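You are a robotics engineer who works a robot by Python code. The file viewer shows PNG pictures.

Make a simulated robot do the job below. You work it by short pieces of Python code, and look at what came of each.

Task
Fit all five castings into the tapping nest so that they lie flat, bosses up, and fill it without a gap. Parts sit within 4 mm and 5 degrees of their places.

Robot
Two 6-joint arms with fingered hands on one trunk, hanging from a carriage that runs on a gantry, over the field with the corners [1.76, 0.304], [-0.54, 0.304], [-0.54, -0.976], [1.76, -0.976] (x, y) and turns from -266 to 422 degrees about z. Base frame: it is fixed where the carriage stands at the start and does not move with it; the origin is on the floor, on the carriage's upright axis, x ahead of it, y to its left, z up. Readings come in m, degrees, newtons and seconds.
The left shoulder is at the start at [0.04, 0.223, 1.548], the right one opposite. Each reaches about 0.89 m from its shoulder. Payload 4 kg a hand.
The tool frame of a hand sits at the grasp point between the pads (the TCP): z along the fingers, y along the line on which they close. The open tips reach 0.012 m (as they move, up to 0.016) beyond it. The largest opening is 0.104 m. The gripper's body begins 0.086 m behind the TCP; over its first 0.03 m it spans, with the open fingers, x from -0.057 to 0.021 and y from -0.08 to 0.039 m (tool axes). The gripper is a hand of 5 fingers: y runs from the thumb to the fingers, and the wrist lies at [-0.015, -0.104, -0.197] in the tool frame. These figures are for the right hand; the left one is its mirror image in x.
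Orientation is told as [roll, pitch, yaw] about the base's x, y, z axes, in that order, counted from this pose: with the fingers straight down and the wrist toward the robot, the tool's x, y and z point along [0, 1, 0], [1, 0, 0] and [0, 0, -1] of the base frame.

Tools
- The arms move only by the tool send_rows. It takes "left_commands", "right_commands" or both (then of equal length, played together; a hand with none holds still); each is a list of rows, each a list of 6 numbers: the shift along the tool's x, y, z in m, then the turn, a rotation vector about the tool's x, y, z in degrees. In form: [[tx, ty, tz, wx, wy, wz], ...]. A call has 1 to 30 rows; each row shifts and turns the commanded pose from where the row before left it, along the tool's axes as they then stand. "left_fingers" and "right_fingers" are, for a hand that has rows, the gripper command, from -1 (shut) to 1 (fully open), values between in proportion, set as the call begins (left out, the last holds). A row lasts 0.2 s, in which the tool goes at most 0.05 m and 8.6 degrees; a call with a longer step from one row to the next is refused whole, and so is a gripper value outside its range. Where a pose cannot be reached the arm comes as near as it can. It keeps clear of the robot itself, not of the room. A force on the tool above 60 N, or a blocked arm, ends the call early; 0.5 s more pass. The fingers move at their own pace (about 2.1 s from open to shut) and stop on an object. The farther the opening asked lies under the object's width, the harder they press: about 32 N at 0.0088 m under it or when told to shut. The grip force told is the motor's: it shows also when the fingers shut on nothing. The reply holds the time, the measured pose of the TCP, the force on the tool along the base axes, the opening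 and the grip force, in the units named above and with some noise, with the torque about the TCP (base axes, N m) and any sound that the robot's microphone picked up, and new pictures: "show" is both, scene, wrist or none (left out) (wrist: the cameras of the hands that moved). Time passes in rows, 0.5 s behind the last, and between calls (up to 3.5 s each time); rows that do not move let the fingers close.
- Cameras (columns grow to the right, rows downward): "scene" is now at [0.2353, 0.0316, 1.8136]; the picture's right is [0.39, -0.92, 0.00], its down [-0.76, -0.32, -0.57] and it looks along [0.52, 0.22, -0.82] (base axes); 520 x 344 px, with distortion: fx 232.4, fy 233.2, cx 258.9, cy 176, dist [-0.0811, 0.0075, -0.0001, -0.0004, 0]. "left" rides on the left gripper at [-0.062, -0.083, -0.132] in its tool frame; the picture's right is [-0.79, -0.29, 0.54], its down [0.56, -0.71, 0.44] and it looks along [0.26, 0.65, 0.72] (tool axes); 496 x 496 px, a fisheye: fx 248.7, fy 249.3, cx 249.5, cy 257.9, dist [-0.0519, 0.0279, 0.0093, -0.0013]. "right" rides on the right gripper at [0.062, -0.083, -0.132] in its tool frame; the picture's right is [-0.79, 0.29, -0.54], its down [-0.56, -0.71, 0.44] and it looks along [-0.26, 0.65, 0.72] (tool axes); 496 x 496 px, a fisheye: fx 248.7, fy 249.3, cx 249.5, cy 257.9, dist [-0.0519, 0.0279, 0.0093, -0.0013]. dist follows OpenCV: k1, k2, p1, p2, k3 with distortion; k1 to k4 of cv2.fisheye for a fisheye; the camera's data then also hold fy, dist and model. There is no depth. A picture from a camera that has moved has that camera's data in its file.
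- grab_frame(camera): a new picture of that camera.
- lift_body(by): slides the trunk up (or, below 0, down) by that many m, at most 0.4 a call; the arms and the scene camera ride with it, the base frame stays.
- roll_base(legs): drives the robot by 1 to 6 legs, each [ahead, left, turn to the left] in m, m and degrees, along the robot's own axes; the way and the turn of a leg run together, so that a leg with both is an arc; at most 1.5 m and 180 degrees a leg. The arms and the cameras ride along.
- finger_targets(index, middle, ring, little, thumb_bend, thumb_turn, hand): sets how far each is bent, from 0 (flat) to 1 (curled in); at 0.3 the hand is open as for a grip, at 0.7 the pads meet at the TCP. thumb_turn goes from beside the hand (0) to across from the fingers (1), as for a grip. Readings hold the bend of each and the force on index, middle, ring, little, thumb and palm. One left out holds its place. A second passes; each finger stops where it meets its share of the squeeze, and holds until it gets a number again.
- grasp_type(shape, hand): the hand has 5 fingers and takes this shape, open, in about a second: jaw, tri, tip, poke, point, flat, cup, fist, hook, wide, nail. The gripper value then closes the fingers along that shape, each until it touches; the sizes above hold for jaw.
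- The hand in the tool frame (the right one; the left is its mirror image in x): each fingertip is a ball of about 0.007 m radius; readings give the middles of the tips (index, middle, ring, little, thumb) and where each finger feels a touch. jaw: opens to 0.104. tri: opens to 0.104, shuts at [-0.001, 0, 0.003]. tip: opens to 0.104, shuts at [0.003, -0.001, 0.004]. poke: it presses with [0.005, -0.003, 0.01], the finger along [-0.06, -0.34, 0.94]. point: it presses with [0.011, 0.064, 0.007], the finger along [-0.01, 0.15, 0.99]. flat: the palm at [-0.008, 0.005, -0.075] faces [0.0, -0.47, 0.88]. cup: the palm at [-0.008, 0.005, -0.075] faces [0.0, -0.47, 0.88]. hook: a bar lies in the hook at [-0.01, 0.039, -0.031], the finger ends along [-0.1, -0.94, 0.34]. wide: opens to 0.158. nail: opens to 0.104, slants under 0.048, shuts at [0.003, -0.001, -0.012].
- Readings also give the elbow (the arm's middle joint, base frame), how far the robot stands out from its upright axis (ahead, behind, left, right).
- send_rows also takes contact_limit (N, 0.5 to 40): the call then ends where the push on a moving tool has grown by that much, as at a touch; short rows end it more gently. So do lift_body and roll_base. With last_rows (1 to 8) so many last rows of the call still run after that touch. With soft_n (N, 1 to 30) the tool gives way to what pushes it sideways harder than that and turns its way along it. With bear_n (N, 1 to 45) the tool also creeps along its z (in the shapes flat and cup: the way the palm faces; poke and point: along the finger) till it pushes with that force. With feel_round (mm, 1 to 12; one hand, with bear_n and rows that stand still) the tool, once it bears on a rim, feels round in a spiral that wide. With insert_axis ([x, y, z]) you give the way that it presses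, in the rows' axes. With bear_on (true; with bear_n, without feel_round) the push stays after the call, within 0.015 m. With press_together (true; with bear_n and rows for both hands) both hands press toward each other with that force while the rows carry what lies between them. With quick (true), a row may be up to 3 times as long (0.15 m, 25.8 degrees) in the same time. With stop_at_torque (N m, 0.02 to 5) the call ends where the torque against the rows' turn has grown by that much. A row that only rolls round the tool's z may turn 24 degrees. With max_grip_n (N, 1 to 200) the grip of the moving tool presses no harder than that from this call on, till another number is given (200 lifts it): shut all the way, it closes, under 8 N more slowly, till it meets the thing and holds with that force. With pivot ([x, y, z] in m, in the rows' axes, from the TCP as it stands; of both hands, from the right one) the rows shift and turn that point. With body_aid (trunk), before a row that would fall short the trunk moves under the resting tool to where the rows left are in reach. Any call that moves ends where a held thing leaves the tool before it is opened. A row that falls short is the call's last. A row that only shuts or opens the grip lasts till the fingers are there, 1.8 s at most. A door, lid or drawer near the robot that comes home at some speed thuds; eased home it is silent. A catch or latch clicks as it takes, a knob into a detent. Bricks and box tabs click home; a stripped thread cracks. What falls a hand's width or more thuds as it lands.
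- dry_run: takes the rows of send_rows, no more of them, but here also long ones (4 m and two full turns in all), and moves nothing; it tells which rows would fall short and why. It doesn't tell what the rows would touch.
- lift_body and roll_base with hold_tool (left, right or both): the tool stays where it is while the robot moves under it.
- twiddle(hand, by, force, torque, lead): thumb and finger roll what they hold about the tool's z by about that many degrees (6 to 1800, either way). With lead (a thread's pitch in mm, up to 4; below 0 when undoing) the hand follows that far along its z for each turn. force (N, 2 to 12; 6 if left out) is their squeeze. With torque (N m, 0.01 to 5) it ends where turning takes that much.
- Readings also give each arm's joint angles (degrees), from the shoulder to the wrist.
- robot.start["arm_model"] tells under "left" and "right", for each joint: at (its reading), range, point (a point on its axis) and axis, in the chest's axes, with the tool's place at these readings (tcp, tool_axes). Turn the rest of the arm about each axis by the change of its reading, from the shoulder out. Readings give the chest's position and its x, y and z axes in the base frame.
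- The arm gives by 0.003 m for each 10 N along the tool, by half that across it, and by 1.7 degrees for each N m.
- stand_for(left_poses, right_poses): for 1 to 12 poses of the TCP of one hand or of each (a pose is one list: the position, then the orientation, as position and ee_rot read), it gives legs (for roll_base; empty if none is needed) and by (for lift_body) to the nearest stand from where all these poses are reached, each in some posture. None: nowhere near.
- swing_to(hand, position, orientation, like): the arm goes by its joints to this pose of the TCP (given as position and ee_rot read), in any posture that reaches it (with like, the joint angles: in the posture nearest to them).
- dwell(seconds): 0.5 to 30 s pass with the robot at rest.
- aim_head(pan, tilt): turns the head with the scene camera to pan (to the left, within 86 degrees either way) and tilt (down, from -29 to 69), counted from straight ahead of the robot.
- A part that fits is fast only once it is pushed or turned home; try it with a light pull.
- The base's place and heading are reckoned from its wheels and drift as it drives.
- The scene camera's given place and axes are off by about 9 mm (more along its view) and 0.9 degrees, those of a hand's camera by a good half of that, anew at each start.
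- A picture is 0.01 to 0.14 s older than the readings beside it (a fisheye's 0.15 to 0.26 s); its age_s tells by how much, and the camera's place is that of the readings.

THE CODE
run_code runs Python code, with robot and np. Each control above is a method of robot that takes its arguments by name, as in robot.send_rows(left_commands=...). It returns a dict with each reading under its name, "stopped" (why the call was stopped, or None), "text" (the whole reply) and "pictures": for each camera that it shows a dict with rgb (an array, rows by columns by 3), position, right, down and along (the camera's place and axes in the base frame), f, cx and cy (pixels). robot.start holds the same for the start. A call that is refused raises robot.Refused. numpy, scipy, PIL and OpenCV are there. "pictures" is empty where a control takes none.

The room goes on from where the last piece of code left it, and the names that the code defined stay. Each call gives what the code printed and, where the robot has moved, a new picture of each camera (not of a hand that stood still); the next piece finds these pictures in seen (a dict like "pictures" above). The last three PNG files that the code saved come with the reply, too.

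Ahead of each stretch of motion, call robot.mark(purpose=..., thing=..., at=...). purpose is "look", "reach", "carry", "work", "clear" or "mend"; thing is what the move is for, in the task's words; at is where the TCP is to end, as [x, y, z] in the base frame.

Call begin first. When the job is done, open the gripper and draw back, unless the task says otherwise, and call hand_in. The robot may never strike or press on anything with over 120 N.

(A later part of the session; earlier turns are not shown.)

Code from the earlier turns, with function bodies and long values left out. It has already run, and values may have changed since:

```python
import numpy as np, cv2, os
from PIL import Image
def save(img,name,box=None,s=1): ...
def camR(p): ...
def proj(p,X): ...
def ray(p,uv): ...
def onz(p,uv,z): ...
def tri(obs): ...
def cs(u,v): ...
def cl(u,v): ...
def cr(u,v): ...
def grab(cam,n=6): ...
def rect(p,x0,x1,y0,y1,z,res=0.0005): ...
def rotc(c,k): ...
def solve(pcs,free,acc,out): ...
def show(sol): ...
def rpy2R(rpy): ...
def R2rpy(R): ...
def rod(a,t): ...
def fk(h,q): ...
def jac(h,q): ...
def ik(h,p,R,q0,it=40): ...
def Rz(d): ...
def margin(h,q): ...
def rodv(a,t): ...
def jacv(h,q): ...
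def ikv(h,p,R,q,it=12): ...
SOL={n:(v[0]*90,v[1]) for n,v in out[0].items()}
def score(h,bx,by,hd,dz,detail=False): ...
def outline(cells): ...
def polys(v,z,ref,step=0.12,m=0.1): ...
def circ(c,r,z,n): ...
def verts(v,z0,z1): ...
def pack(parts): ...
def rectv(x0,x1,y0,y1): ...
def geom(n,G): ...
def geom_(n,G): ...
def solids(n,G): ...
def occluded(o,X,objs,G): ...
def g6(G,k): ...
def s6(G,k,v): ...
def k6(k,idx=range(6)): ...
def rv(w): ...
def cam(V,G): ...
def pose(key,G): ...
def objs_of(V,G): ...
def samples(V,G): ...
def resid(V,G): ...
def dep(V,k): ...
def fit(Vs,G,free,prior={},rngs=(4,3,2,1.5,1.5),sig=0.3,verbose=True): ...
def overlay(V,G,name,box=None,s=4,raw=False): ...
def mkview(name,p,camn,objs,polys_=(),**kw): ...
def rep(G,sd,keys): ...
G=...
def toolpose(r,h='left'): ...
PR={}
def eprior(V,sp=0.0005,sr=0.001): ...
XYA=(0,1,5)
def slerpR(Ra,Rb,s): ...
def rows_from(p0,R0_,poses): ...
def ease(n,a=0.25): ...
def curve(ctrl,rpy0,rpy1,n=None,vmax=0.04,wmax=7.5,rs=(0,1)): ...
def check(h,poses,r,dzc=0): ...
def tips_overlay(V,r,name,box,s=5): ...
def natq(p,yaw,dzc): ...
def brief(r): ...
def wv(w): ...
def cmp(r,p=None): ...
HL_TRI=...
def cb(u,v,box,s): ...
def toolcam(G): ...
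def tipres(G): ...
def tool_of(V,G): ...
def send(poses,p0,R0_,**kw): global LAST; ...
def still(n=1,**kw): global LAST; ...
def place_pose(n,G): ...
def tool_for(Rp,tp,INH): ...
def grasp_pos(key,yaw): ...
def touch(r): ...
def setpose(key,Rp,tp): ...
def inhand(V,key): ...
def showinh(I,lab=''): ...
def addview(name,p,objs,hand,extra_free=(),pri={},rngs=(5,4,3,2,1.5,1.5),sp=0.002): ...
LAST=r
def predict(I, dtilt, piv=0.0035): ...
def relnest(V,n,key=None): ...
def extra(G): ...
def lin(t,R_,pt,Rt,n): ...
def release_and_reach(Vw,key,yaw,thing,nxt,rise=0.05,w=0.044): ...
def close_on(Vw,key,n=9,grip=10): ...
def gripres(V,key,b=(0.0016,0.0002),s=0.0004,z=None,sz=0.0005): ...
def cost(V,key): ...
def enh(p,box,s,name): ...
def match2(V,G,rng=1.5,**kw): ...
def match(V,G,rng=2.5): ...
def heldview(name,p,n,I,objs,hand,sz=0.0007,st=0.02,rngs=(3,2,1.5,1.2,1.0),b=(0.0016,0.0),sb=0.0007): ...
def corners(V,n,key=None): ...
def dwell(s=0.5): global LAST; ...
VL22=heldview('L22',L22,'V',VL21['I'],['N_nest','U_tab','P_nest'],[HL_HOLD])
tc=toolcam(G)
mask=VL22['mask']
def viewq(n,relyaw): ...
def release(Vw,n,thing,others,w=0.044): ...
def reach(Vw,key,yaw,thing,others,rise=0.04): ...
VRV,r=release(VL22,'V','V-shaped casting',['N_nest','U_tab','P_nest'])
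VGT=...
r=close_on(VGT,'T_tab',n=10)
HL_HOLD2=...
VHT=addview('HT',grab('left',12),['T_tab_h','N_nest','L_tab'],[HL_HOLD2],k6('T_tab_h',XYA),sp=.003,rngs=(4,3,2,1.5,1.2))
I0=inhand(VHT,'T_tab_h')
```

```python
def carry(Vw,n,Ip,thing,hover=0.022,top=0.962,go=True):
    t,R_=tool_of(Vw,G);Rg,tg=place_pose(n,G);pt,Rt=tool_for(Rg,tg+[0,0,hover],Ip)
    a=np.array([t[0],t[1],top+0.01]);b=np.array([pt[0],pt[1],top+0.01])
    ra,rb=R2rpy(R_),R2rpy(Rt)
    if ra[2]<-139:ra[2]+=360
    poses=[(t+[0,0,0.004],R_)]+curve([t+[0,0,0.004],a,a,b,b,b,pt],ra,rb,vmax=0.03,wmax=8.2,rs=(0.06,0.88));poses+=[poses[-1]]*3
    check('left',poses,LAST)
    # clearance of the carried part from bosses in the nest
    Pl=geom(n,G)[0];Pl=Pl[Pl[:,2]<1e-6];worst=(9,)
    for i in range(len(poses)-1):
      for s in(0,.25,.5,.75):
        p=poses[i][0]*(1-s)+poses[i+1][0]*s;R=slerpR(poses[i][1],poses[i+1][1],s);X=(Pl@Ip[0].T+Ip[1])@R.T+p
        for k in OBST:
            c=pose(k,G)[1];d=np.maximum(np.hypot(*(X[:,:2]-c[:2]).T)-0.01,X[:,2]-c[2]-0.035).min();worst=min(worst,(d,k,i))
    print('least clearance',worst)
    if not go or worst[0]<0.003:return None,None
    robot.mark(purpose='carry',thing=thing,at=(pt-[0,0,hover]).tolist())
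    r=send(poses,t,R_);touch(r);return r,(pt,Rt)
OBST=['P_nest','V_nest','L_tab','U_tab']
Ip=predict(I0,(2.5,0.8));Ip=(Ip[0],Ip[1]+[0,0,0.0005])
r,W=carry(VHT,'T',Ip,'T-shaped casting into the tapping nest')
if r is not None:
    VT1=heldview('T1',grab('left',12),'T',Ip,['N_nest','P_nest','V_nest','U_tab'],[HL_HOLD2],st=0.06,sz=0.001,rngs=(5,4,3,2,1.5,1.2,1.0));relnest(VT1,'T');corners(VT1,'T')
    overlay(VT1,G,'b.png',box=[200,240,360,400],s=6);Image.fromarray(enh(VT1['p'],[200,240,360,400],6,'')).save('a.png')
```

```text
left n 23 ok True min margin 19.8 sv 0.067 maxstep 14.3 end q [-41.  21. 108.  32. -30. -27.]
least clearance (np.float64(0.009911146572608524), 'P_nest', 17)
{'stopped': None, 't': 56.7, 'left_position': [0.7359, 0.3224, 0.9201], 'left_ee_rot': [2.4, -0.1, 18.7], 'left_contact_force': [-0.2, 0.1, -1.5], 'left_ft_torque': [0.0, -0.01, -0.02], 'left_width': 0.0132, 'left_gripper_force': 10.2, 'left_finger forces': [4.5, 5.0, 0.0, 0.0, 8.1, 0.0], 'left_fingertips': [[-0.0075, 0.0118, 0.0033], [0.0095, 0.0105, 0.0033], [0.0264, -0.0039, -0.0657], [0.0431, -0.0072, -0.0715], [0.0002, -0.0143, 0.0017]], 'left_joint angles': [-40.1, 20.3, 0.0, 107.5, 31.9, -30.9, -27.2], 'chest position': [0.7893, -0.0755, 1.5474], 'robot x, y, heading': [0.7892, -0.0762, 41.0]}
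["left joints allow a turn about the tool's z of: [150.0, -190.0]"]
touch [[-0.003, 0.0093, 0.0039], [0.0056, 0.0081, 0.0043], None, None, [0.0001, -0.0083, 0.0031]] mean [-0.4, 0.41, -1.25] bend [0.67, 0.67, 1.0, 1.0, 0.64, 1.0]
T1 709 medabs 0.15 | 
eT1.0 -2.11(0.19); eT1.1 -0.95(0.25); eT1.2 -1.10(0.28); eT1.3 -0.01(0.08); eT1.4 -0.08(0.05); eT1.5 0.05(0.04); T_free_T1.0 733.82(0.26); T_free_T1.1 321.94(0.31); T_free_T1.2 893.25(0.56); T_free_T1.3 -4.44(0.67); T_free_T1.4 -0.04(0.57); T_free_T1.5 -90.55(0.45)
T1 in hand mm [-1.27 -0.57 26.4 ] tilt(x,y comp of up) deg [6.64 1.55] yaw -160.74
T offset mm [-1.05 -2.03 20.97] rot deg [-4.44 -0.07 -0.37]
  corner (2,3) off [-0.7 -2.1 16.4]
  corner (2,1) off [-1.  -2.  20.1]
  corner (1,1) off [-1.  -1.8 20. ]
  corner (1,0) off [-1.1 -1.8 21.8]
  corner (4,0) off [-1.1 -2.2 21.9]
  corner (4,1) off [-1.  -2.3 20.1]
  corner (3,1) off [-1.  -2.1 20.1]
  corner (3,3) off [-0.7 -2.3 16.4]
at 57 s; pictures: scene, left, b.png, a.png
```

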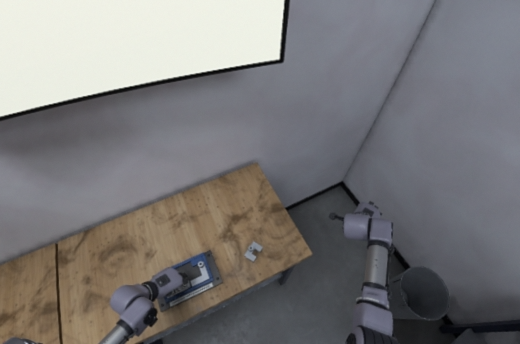

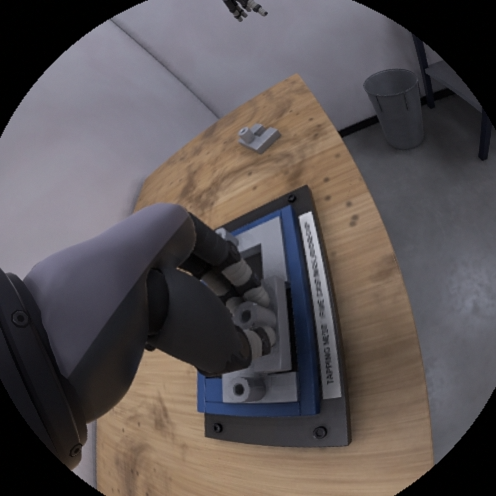

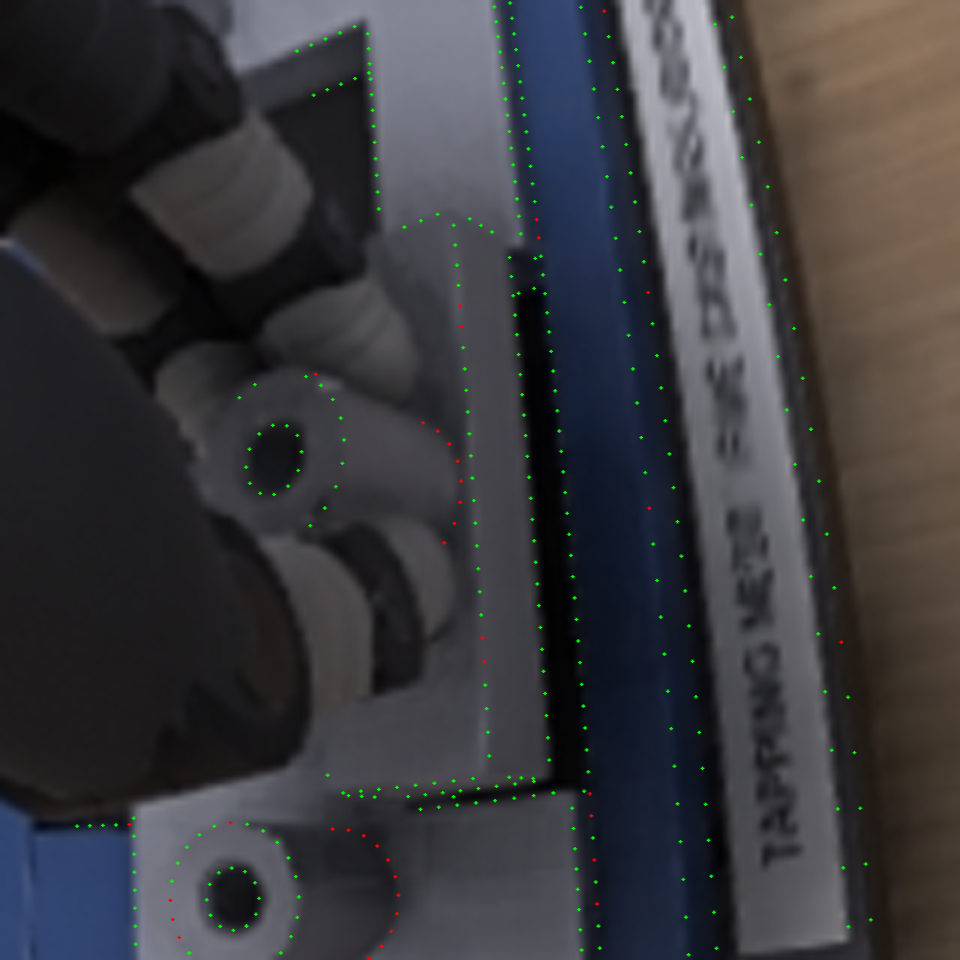

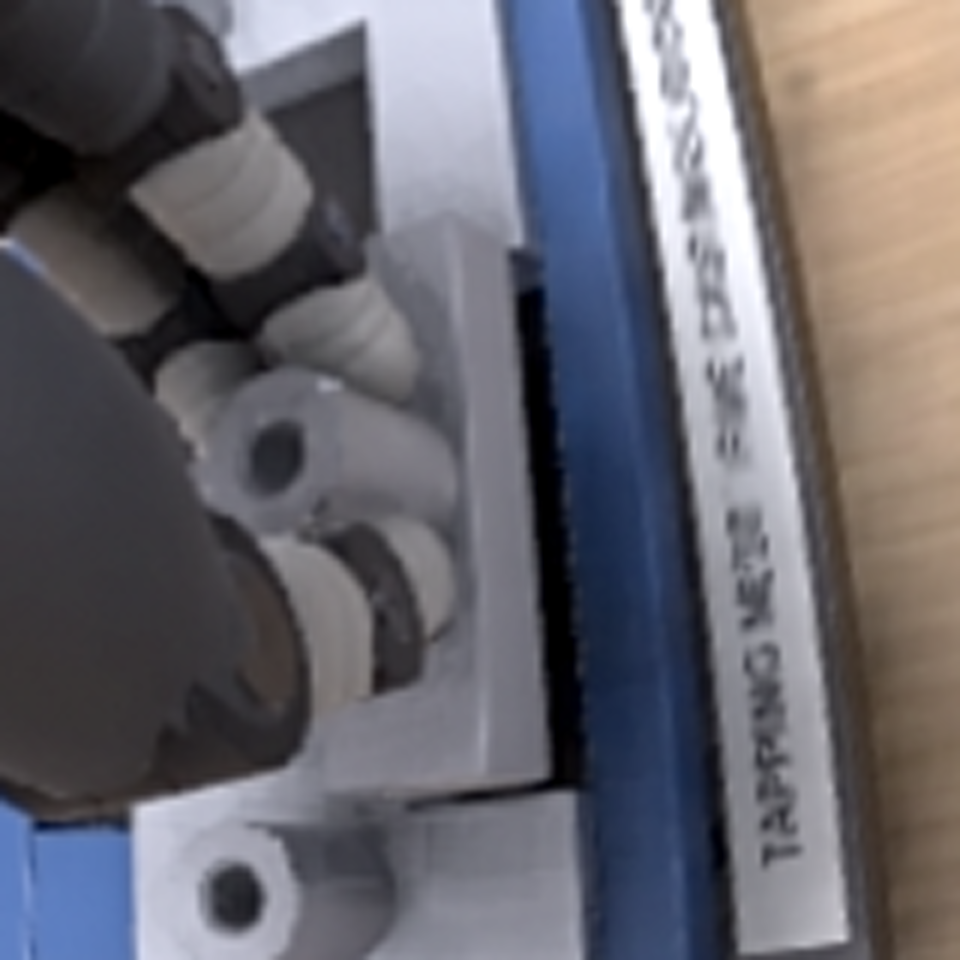

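```python
def align(Vw,n,off,z,rows=2):
    t,R_=tool_of(Vw,G);Rg,tg=place_pose(n,G);pt,Rt=tool_for(Rg,tg+[off[0],off[1],z],Vw['I']);print('move',(pt-t)*1e3,R2rpy(Rt))
    poses=lin(t,R_,pt,Rt,rows);poses+=[poses[-1]]*3
    r=send(poses,t,R_);touch(r);return pt,Rt
pt,Rt=align(VT1,'T',(-0.0003,-0.0002),0.0155)
VT2=heldview('T2',grab('left',12),'T',VT1['I'],['N_nest','P_nest','V_nest','U_tab'],[HL_HOLD2],st=0.03,sz=0.0007);relnest(VT2,'T');corners(VT2,'T')
t2,R2=tool_of(VT2,G);print('tool reached - wanted',(t2-pt)*1e3,R2rpy(R2)-R2rpy(Rt))
overlay(VT2,G,'b.png',box=[200,240,360,400],s=6);Image.fromarray(enh(VT2['p'],[200,240,360,400],6,'')).save('a.png')
```

```text
move [ 0.7851 -0.2185 -5.5281] [ 6.653  -1.5492 18.9374]
{'stopped': None, 't': 57.8, 'left_position': [0.7379, 0.3203, 0.9159], 'left_ee_rot': [6.3, -1.6, 18.6], 'left_contact_force': [0.2, -0.6, -0.5], 'left_ft_torque': [-0.05, 0.02, 0.0], 'left_width': 0.0132, 'left_gripper_force': 10.3, 'left_finger forces': [4.5, 4.9, 0.0, 0.0, 8.1, 0.0], 'left_fingertips': [[-0.0075, 0.0118, 0.0033], [0.0095, 0.0105, 0.0033], [0.0264, -0.0039, -0.0657], [0.0431, -0.0072, -0.0715], [0.0002, -0.0143, 0.0017]], 'left_joint angles': [-40.5, 17.1, 0.0, 106.2, 27.1, -27.0, -28.9], 'chest position': [0.7893, -0.0755, 1.5474], 'robot x, y, heading': [0.7892, -0.0762, 41.0]}
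["left joints allow a turn about the tool's z of: [150.0, -20.0]"]
touch [[-0.0032, 0.0093, 0.0033], [0.0056, 0.008, 0.0042], None, None, [-0.0002, -0.01, 0.0033]] mean [-0.06, 0.2, -1.44] bend [0.67, 0.67, 1.0, 1.0, 0.64, 1.0]
T2 683 medabs 0.17 | 
eT2.0 -3.08(0.20); eT2.1 0.38(0.24); eT2.2 0.23(0.28); eT2.3 -0.01(0.08); eT2.4 -0.09(0.05); eT2.5 -0.02(0.04); T_free_T2.0 735.41(0.28); T_free_T2.1 323.34(0.32); T_free_T2.2 889.11(0.49); T_free_T2.3 0.11(0.54); T_free_T2.4 -0.10(0.57); T_free_T2.5 -90.31(0.45)
T2 in hand mm [-1.38 -0.65 26.23] tilt(x,y comp of up) deg [6.3  1.59] yaw -160.92
T offset mm [ 0.53 -0.62 16.84] rot deg [ 0.11 -0.1  -0.12]
  corner (2,3) off [ 0.7 -0.6 16.9]
  corner (2,1) off [ 0.6 -0.6 16.8]
  corner (1,1) off [ 0.6 -0.5 16.8]
  corner (1,0) off [ 0.5 -0.5 16.8]
  corner (4,0) off [ 0.5 -0.7 16.9]
  corner (4,1) off [ 0.6 -0.7 16.9]
  corner (3,1) off [ 0.6 -0.6 16.9]
  corner (3,3) off [ 0.7 -0.6 17. ]
tool reached - wanted [ 0.747  -0.1873  1.1945] [-0.2629 -0.1672 -0.2892]
at 58 s; pictures: scene, left, b.png, a.png
```

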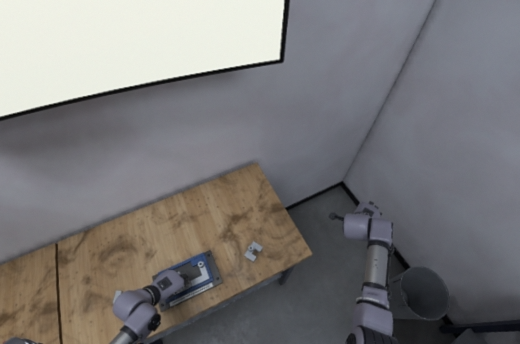

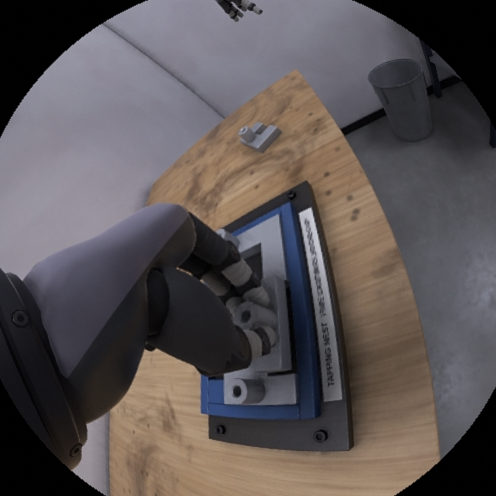

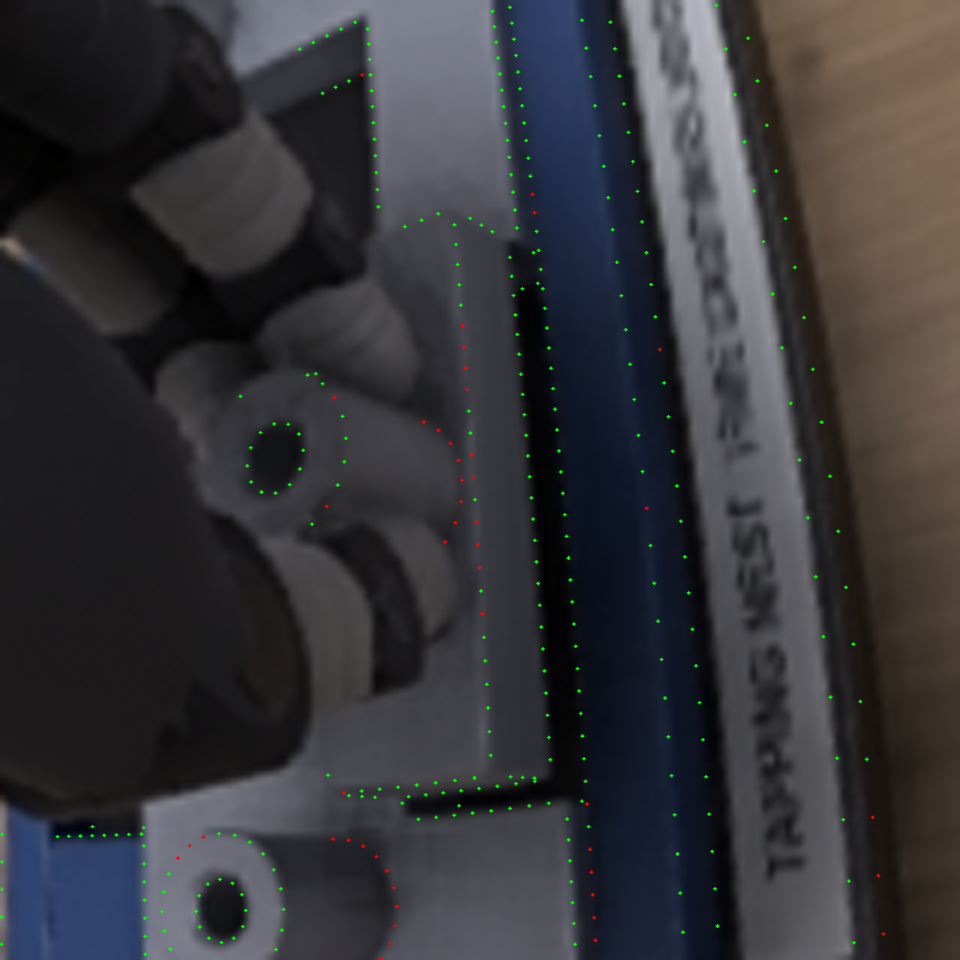

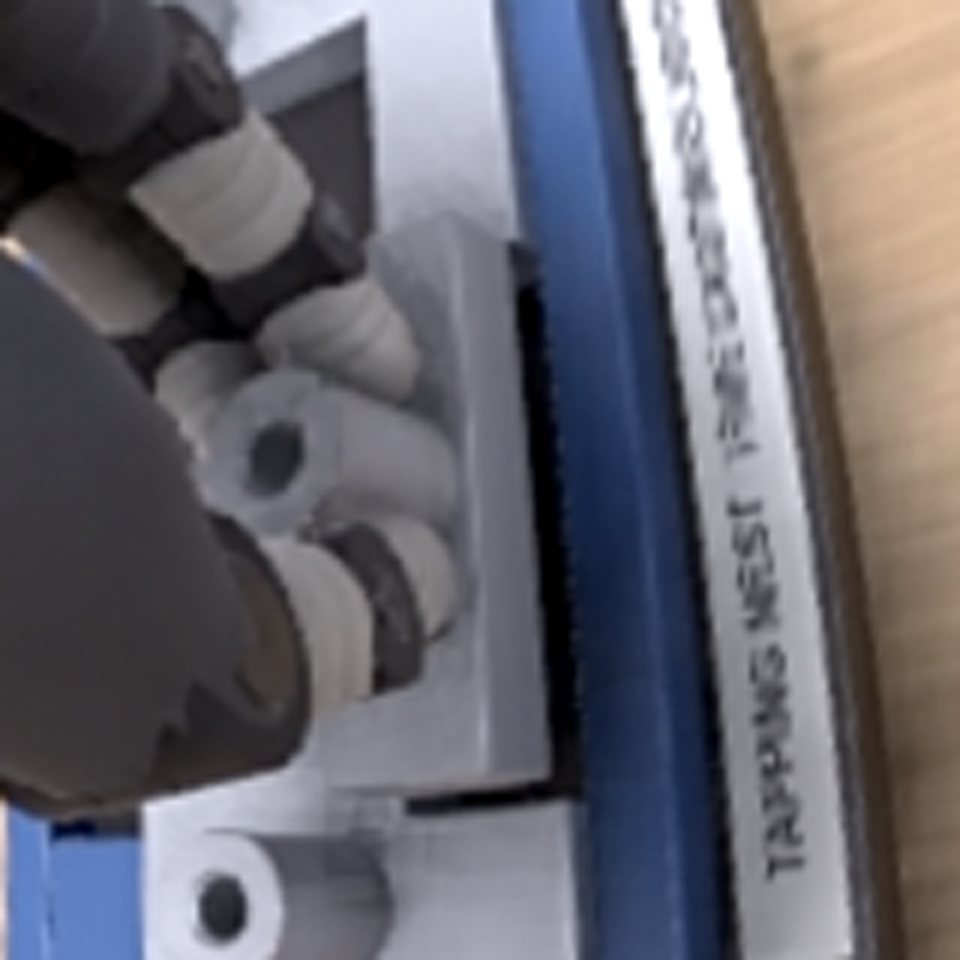

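```python
def insert(Vw,n,entry,final,dyaw=0,limit=3):
    t,R_=tool_of(Vw,G);Rg,tg=place_pose(n,G);Rp,tp=pose(Vw['key'],G);z0=tp[2]-tg[2]
    Rp2=Rz(dyaw)@Rp;poses=[]
    zs=[z0-0.0005,0.0125,0.009,0.0055,0.002,-0.0012]
    for z in zs:
        o=entry if z>0.006 else final
        poses.append(tool_for(Rp2,tg+[o[0],o[1],z],Vw['I']))
    poses+=[poses[-1]]*2
    r=send(poses,t,R_,contact_limit=limit);touch(r);return r,poses[-1]
r,W=insert(VT2,'T',(-0.0004,-0.0002),(-0.0009,-0.0005))
VT3=heldview('T3',grab('left',12),'T',VT2['I'],['N_nest','P_nest','V_nest','U_tab'],[HL_HOLD2],st=0.03,sz=0.0007);relnest(VT3,'T');corners(VT3,'T')
t2,R2=tool_of(VT3,G);print('tool reached - wanted',(t2-W[0])*1e3,R2rpy(R2)-R2rpy(W[1]))
overlay(VT3,G,'b.png',box=[200,240,360,400],s=6);Image.fromarray(enh(VT3['p'],[200,240,360,400],6,'')).save('a.png')
```

```text
{'stopped': "stopped in row 7 (left hand): the force on the tool changed by as much as was asked; the commanded pose now lies on the row's line, as far along as the tool got", 't': 59.8, 'left_position': [0.7363, 0.3231, 0.8987], 'left_ee_rot': [6.3, -1.7, 18.6], 'left_contact_force': [-1.1, -1.6, 1.7], 'left_ft_torque': [-0.04, -0.01, -0.01], 'left_width': 0.0137, 'left_gripper_force': 9.8, 'left_finger forces': [4.7, 5.7, 0.1, 0.0, 8.9, 0.0], 'left_fingertips': [[-0.0075, 0.0118, 0.0033], [0.0095, 0.0105, 0.0033], [0.0264, -0.0039, -0.0657], [0.0431, -0.0072, -0.0715], [0.0003, -0.0146, 0.0027]], 'left_joint angles': [-38.8, 16.3, 0.0, 102.7, 29.5, -25.6, -32.2], 'chest position': [0.7893, -0.0754, 1.5474], 'robot x, y, heading': [0.7892, -0.0762, 41.0]}
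["left joints allow a turn about the tool's z of: [150.0, -20.0]", "stopped in row 7 (left hand): the force on the tool changed by as much as was asked; the commanded pose now lies on the row's line, as far along as the tool got"]
touch [[-0.0028, 0.0095, 0.0032], [0.0053, 0.0078, 0.0028], None, None, [0.0004, -0.0087, 0.0021]] mean None bend [0.67, 0.67, 1.0, 1.0, 0.64, 1.0]
T3 634 medabs 0.17 | 
eT3.0 -1.23(0.18); eT3.1 -0.72(0.22); eT3.2 -1.89(0.26); eT3.3 -0.00(0.08); eT3.4 -0.05(0.04); eT3.5 0.06(0.04); T_free_T3.0 735.08(0.27); T_free_T3.1 323.57(0.44); T_free_T3.2 871.95(0.46); T_free_T3.3 -0.18(0.88); T_free_T3.4 -0.91(0.51); T_free_T3.5 -91.12(0.50)
T3 in hand mm [-1.74 -0.24 26.15] tilt(x,y comp of up) deg [6.81 0.99] yaw -160.16
T offset mm [ 0.2  -0.39 -0.33] rot deg [-0.17 -0.91 -0.94]
  corner (2,3) off [ 1.2 -0.2 -0.7]
  corner (2,1) off [ 0.4 -0.2 -0.5]
  corner (1,1) off [ 0.4  0.2 -0.9]
  corner (1,0) off [ 0.   0.2 -0.9]
  corner (4,0) off [ 0.  -1.   0.3]
  corner (4,1) off [ 0.4 -1.   0.2]
  corner (3,1) off [ 0.4 -0.6 -0.2]
  corner (3,3) off [ 1.2 -0.6 -0.3]
tool reached - wanted [0.5575 0.3228 0.8263] [-0.0189 -0.0798 -0.0615]
at 60 s; pictures: scene, left, b.png, a.png
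```

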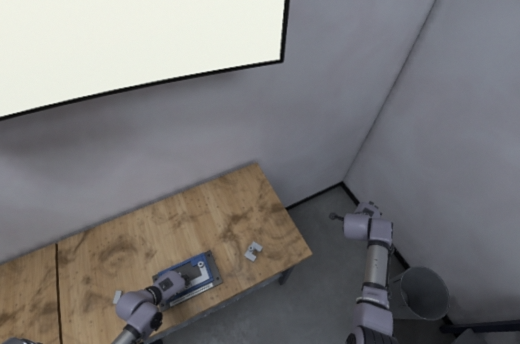

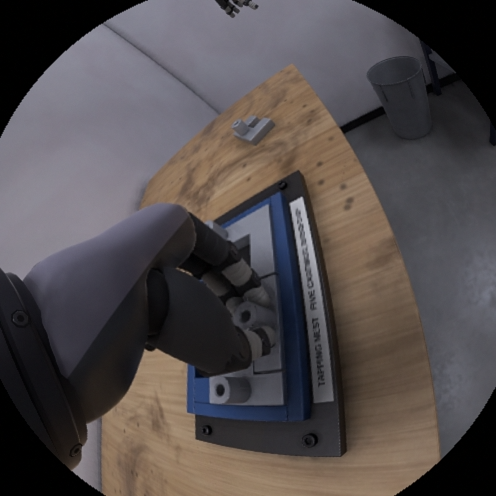

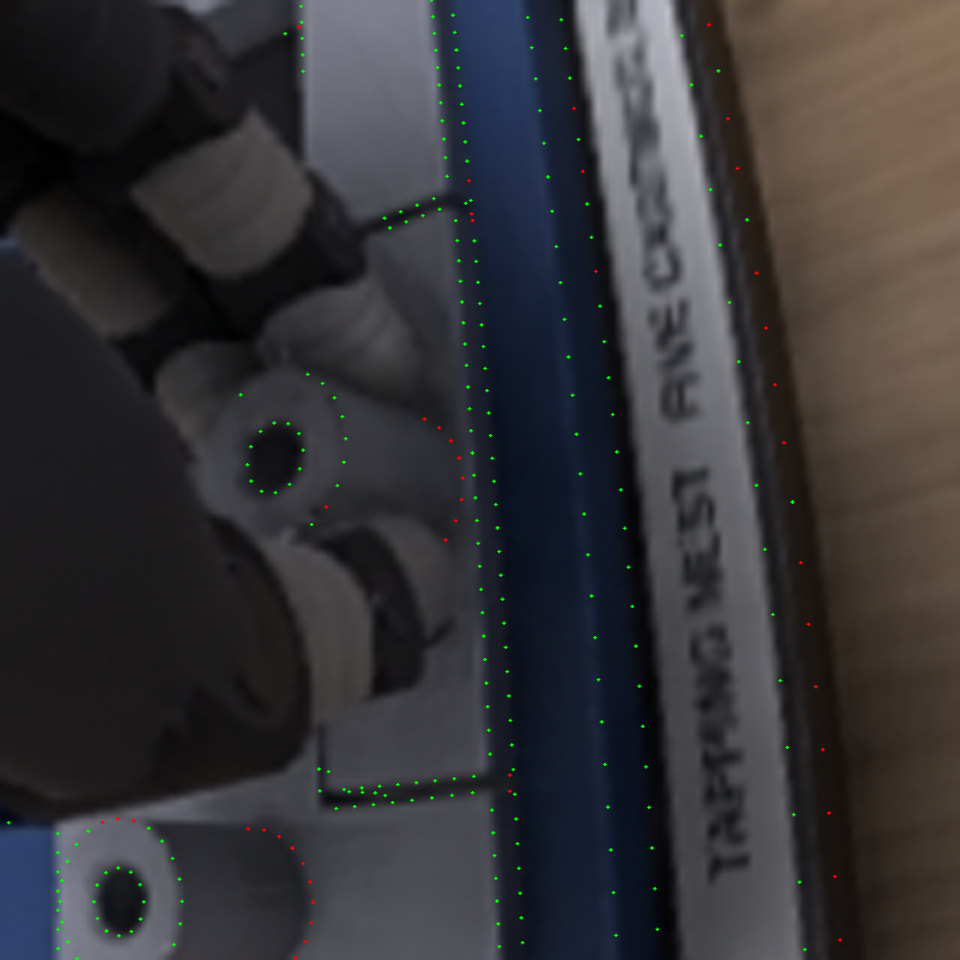

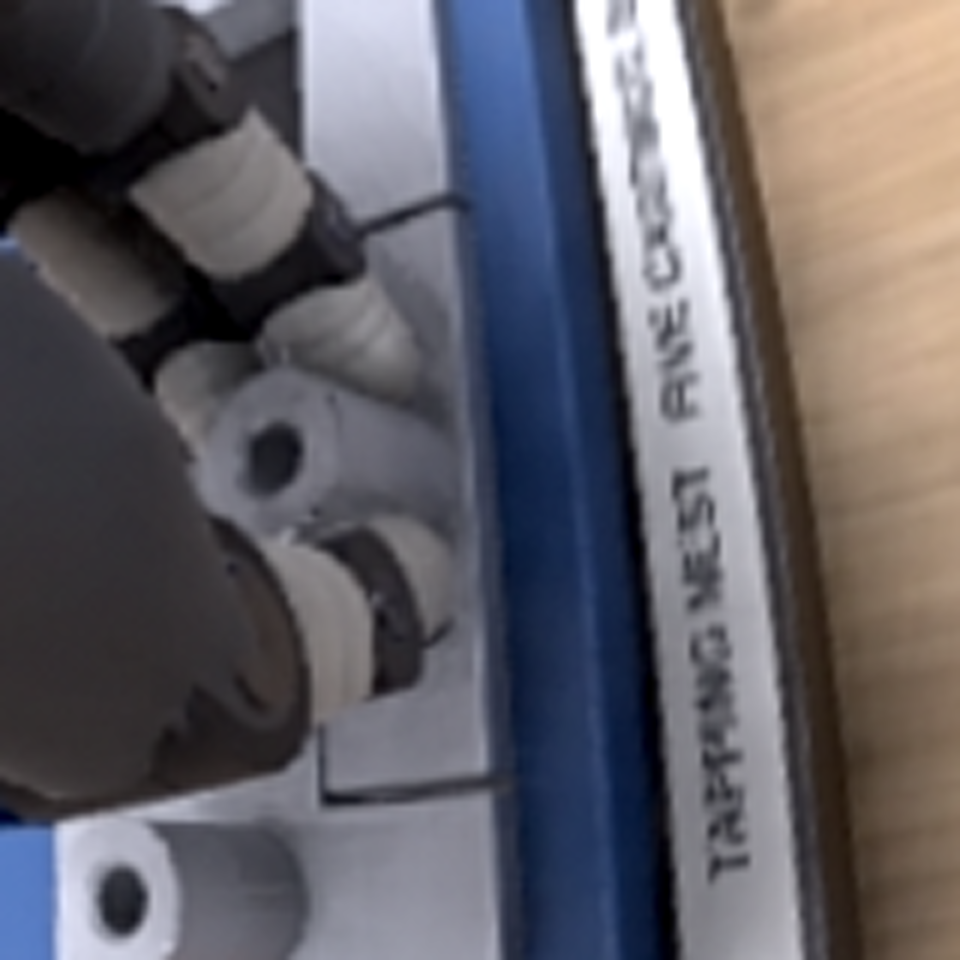

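```python
t,R_=tool_of(VT3,G);Rp,tp=pose(VT3['key'],G)
p1=tool_for(Rz(0.8)@Rp,tp+[-0.0013,-0.0001,0.0004],VT3['I'])
r=send([p1]*4,t,R_);touch(r)
s6(G,'T_nest',[tp[0]-0.0013,tp[1],0,0,0,G[VT3['key']+'.5']+np.radians(.8)])
VT4=addview('T4',grab('left',12),['T_nest','N_nest','P_nest','V_nest','U_tab'],[HL_HOLD2],k6('T_nest',XYA),sp=.003,rngs=(3,2,1.5,1.2,1.0));relnest(VT4,'T','T_nest');corners(VT4,'T','T_nest')
overlay(VT4,G,'b.png',box=[200,240,360,400],s=6);Image.fromarray(enh(VT4['p'],[200,240,360,400],6,'')).save('a.png')
```

```text
{'stopped': None, 't': 60.6, 'left_position': [0.7365, 0.3216, 0.8993], 'left_ee_rot': [6.4, -1.7, 19.3], 'left_contact_force': [0.3, 0.7, -1.8], 'left_ft_torque': [-0.02, -0.04, 0.0], 'left_width': 0.0137, 'left_gripper_force': 9.9, 'left_finger forces': [5.0, 5.8, 0.1, 0.1, 8.4, 0.1], 'left_fingertips': [[-0.0075, 0.0118, 0.0033], [0.0095, 0.0105, 0.0033], [0.0264, -0.0039, -0.0657], [0.0431, -0.0072, -0.0715], [0.0003, -0.0146, 0.0027]], 'left_joint angles': [-39.1, 16.3, 0.0, 102.9, 28.5, -25.3, -30.8], 'chest position': [0.7894, -0.0754, 1.5474], 'robot x, y, heading': [0.7892, -0.0762, 41.0]}
["left joints allow a turn about the tool's z of: [150.0, -10.0]"]
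touch [[-0.0027, 0.0087, 0.0037], [0.0057, 0.0078, 0.003], None, None, [-0.0011, -0.0094, 0.0016]] mean [0.37, 0.29, -1.26] bend [0.67, 0.67, 1.0, 1.0, 0.64, 1.0]
T4 640 medabs 0.17 | 
eT4.0 -2.51(0.16); eT4.1 -1.73(0.18); eT4.2 0.09(0.22); eT4.3 -0.00(0.05); eT4.4 -0.05(0.04); eT4.5 0.01(0.03); T_nest.0 733.53(0.18); T_nest.1 323.56(0.14); T_nest.5 -90.02(0.35)
T offset mm [-1.34 -0.4   0.  ] rot deg [0.   0.   0.16]
  corner (2,3) off [-1.5 -0.4  0. ]
  corner (2,1) off [-1.4 -0.4  0. ]
  corner (1,1) off [-1.4 -0.5  0. ]
  corner (1,0) off [-1.3 -0.5  0. ]
  corner (4,0) off [-1.3 -0.3  0. ]
  corner (4,1) off [-1.4 -0.3  0. ]
  corner (3,1) off [-1.4 -0.4  0. ]
  corner (3,3) off [-1.5 -0.4  0. ]
at 61 s; pictures: scene, b.png, a.png
```

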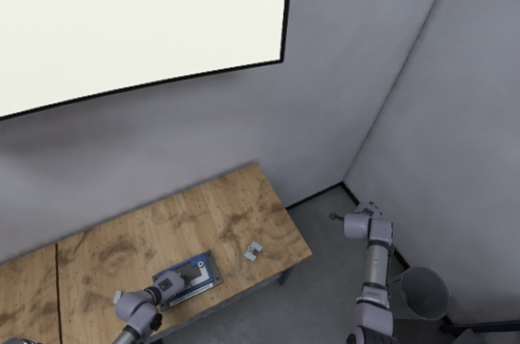

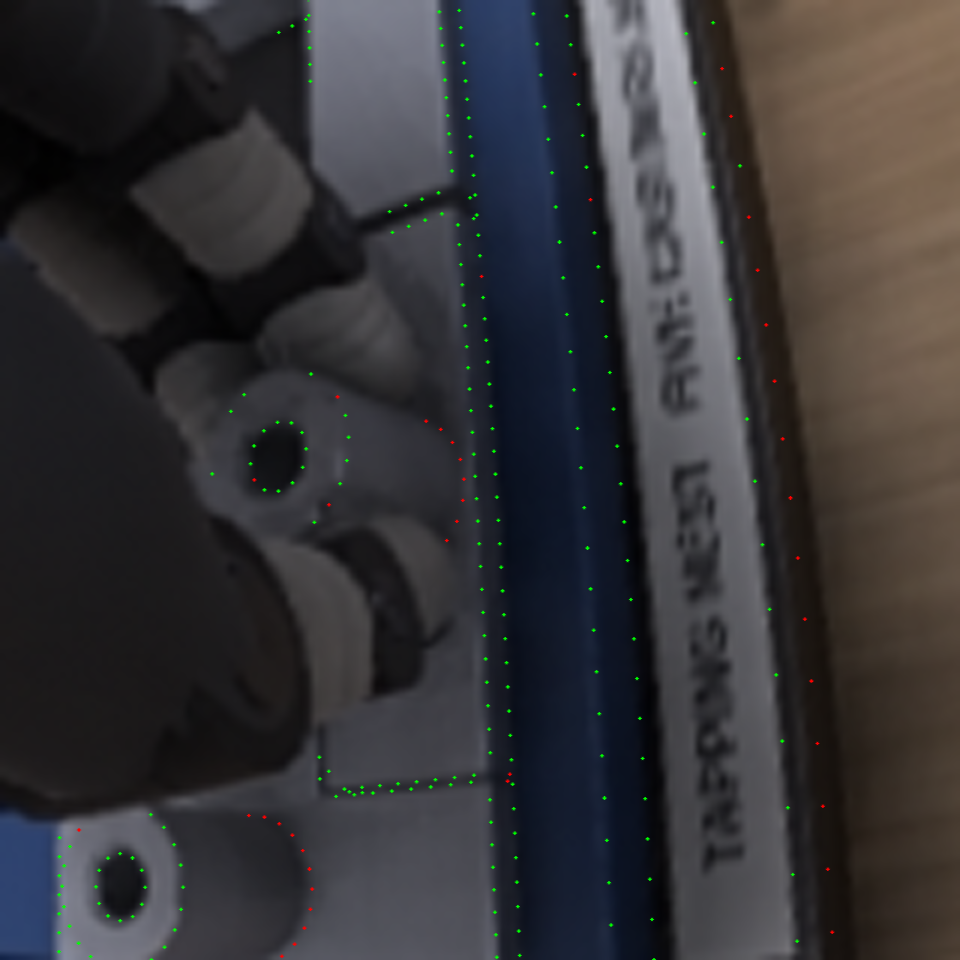

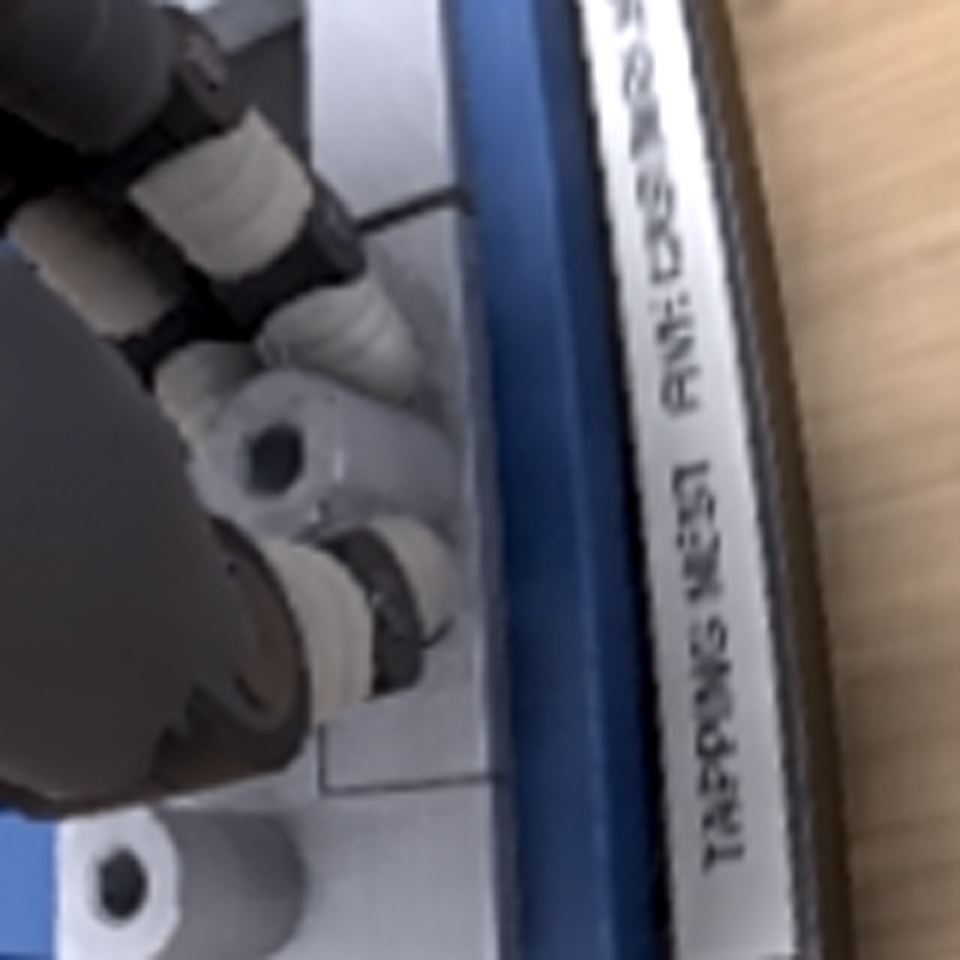

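```python
def reach(Vw,key,yaw,thing,others,rise=0.04):
    up,R_=tool_of(Vw,G);tg=grasp_pos(key,yaw)+[0,0,0.0015]
    poses=curve([up,up+[0,0,rise],[tg[0],tg[1],up[2]+rise],tg+[0,0,0.05],tg],R2rpy(R_),[0,0,yaw],vmax=0.036,wmax=8.2,rs=(0,0.85));poses+=[poses[-1]]*3
    check('left',poses,LAST)
    robot.mark(purpose='reach',thing=thing,at=tg.tolist())
    r=send(poses,up,R_,left_fingers=wv(0.044));touch(r)
    V=addview('G'+key[0],grab('left',8),[key]+others,[HL_TRI],rngs=(6,4,3,2,1.5,1.2),sp=.003)
    t2,R2=tool_of(V,G);print('tool reached - wanted',(t2-tg)*1e3,'boss in tool',(pose(key,G)[1]-t2)@R2)
    return V,r
HL_MID=[(0,268),(25,268),(150,198),(195,202),(240,235),(268,280),(270,300),(243,312),(232,312),(247,332),(282,335),(288,362),(262,380),(205,390),(150,355),(125,400),(92,430),(80,496),(0,496)]
_h=HL_TRI;HL_TRI=HL_MID
x0=G['T_nest.0'];VRT,r=release(VT4,'T','T-shaped casting',['N_nest','U_tab','P_nest','V_nest'],w=0.032)
HL_TRI=_h
overlay(VRT,G,'b.png',box=[190,220,400,460],s=4)
if r['stopped'] is None and abs(G['T_nest.0']-x0)<0.002:
    VGL,r=reach(VRT,'L_tab',165,'L-shaped casting',['N_nest','P_nest','T_nest'])
    overlay(VGL,G,'a.png',box=[170,210,410,450],s=4)
```

```text
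{'stopped': None, 't': 63.2, 'left_position': [0.7356, 0.3236, 0.9292], 'left_ee_rot': [6.4, -1.7, 19.3], 'left_contact_force': [0.5, 0.2, -0.4], 'left_ft_torque': [-0.02, 0.03, -0.01], 'left_width': 0.0337, 'left_gripper_force': 0.0, 'left_finger forces': [0.0, 0.0, 0.0, 0.0, 0.0, 0.1], 'left_fingertips': [[-0.0083, 0.0232, 0.0038], [0.0094, 0.0228, 0.0032], [0.0262, -0.0065, -0.0556], [0.0422, -0.0105, -0.0614], [0.0001, -0.0247, 0.0029]], 'left_joint angles': [-42.1, 18.2, 0.0, 108.9, 24.6, -27.6, -24.6], 'chest position': [0.7893, -0.0754, 1.5474], 'robot x, y, heading': [0.7892, -0.0762, 41.0]}
["left joints allow a turn about the tool's z of: [150.0, -190.0]"]
touch None mean [0.2, -0.29, 0.9] bend [0.58, 0.58, 0.95, 0.96, 0.57, 1.0]
RT 686 medabs 0.15 | 
eRT.0 -3.49(0.16); eRT.1 0.59(0.19); eRT.2 -2.08(0.21); eRT.3 -0.01(0.05); eRT.4 -0.06(0.04); eRT.5 0.07(0.03); T_nest.0 733.48(0.13); T_nest.1 323.51(0.12); T_nest.5 -90.09(0.22)
T offset mm [-1.4  -0.46  0.  ] rot deg [0.   0.   0.09]
left n 27 ok True min margin 17.8 sv 0.055 maxstep 15.2 end q [-33.  20.  88. -10. -79. 136.]
{'stopped': None, 't': 68.7, 'left_position': [0.5324, 0.37, 0.8901], 'left_ee_rot': [0.0, 0.0, 165.0], 'left_contact_force': [0.4, 0.5, -0.3], 'left_ft_torque': [-0.03, 0.0, 0.01], 'left_width': 0.0441, 'left_gripper_force': 0.1, 'left_finger forces': [0.0, 0.0, 0.0, 0.1, 0.0, 0.0], 'left_fingertips': [[-0.0085, 0.0285, 0.0045], [0.0103, 0.0291, 0.0036], [0.0262, -0.0065, -0.0556], [0.0422, -0.0105, -0.0614], [0.0002, -0.0291, 0.0028]], 'left_joint angles': [-33.0, 20.1, 0.0, 88.1, -10.4, -79.4, 135.6], 'chest position': [0.7893, -0.0754, 1.5474], 'robot x, y, heading': [0.7892, -0.0762, 41.0]}
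["left joints allow a turn about the tool's z of: [80.0, -50.0]"]
touch None mean [-0.26, 0.11, -0.01] bend [0.53, 0.53, 0.95, 0.96, 0.52, 1.0]
GL 163 medabs 0.22 | 
eGL.0 -1.83(0.21); eGL.1 -0.11(0.20); eGL.2 2.60(0.19); eGL.3 0.00(0.06); eGL.4 -0.00(0.06); eGL.5 0.01(0.05)
tool reached - wanted [3.352  0.586  3.4498] boss in tool [0.0029 0.0033 0.0321]
at 69 s; pictures: scene, left, b.png, a.png
```

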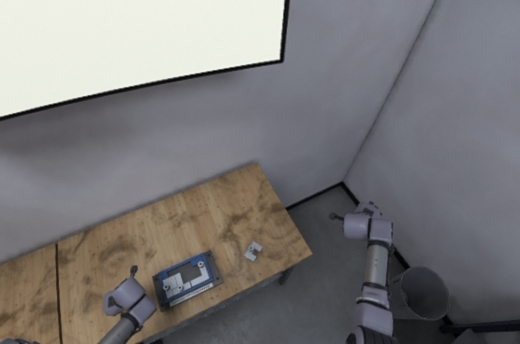

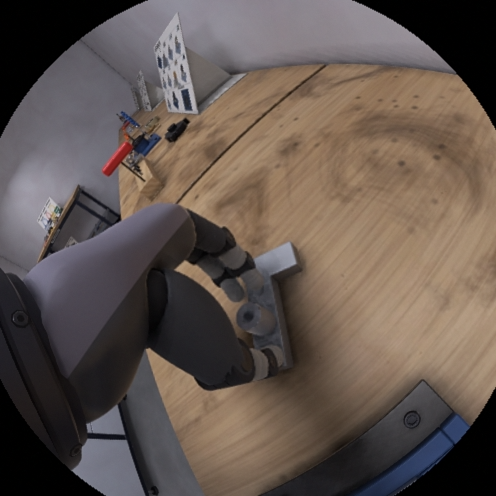

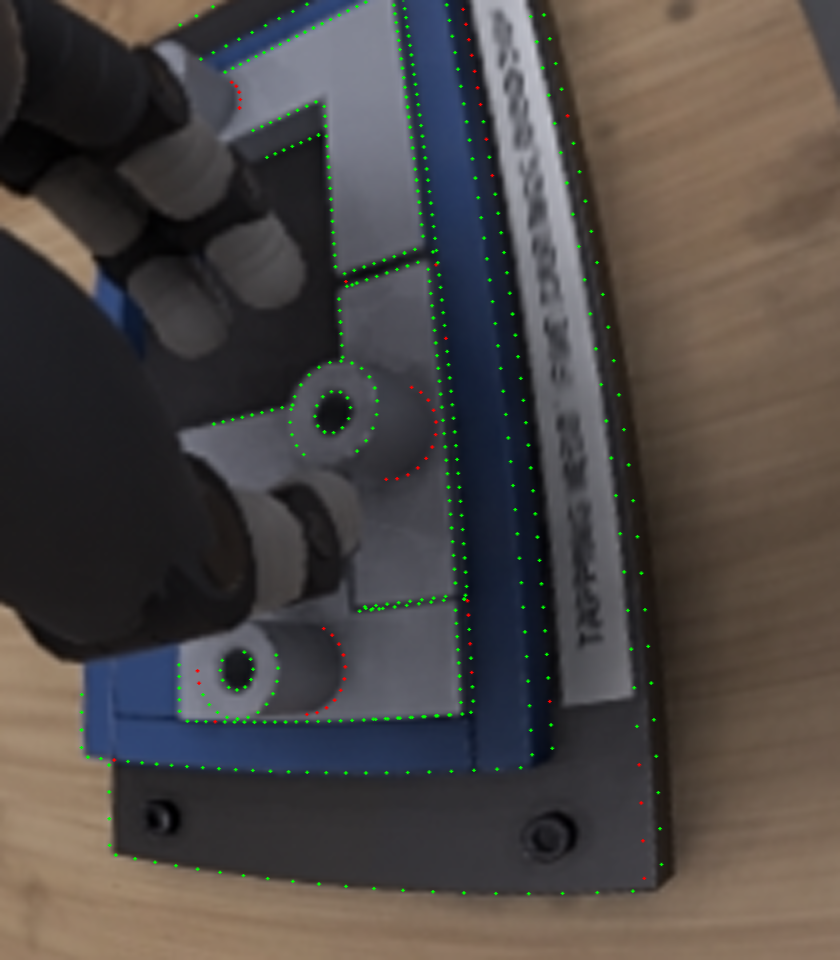

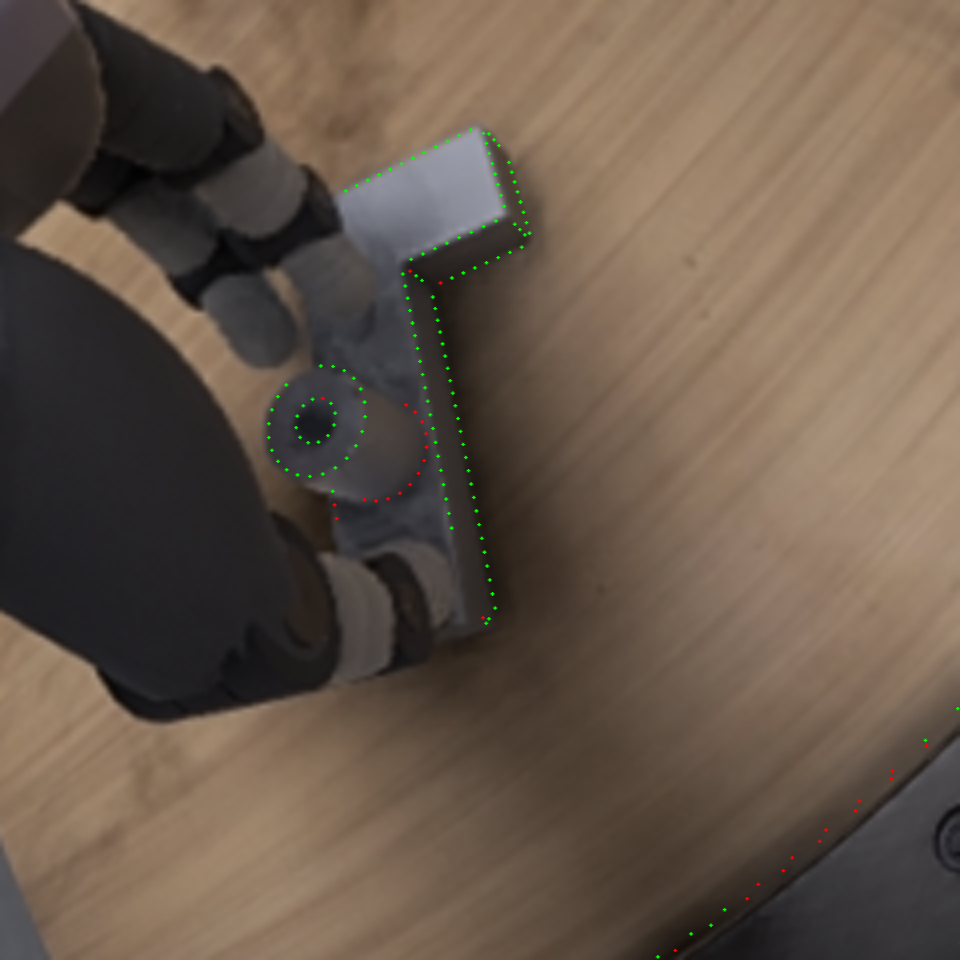

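```python
s6(G,'eGL',np.zeros(6));V=VGL;V['objs']=['N_nest']
sd=fit([V],G,V['e'],{**PR,**{k:(0,.0015) for k in V['e'][:3]}},rngs=(5,4,3,2,1.5));rep(G,sd,V['e'])
V['objs']=['N_nest','L_tab'];old=g6(G,'L_tab')
sd=fit([V],G,k6('L_tab',XYA),PR,rngs=(5,4,3,2));rep(G,sd,k6('L_tab',XYA))
sd=fit([V],G,V['e']+k6('L_tab',XYA),{**PR,**{k:(0,.0015) for k in V['e'][:3]}},rngs=(2,1.5,1.2));rep(G,sd,V['e']+k6('L_tab',XYA));print(old)
t2,R2=tool_of(V,G);print('boss in tool',(pose('L_tab',G)[1]-t2)@R2)
overlay(V,G,'a.png',box=[220,226,490,496],s=4)
```

```text
GL 26 medabs 0.12 | 
eGL.0 -1.00(0.43); eGL.1 0.05(0.29); eGL.2 -0.24(1.44); eGL.3 -0.00(0.06); eGL.4 0.00(0.06); eGL.5 0.00(0.06)
GL 171 medabs 0.18 | 
L_tab.0 531.87(0.11); L_tab.1 368.85(0.08); L_tab.5 -26.54(0.17)
GL 163 medabs 0.21 | 
eGL.0 -1.15(0.27); eGL.1 -0.03(0.29); eGL.2 0.36(0.60); eGL.3 0.00(0.06); eGL.4 0.00(0.06); eGL.5 0.00(0.06); L_tab.0 531.13(0.68); L_tab.1 368.61(0.32); L_tab.5 -26.72(0.25)
[ 0.5288  0.3686  0.      0.      0.     -0.4639]
boss in tool [0.0025 0.0016 0.0299]
at 69 s; pictures: a.png
```

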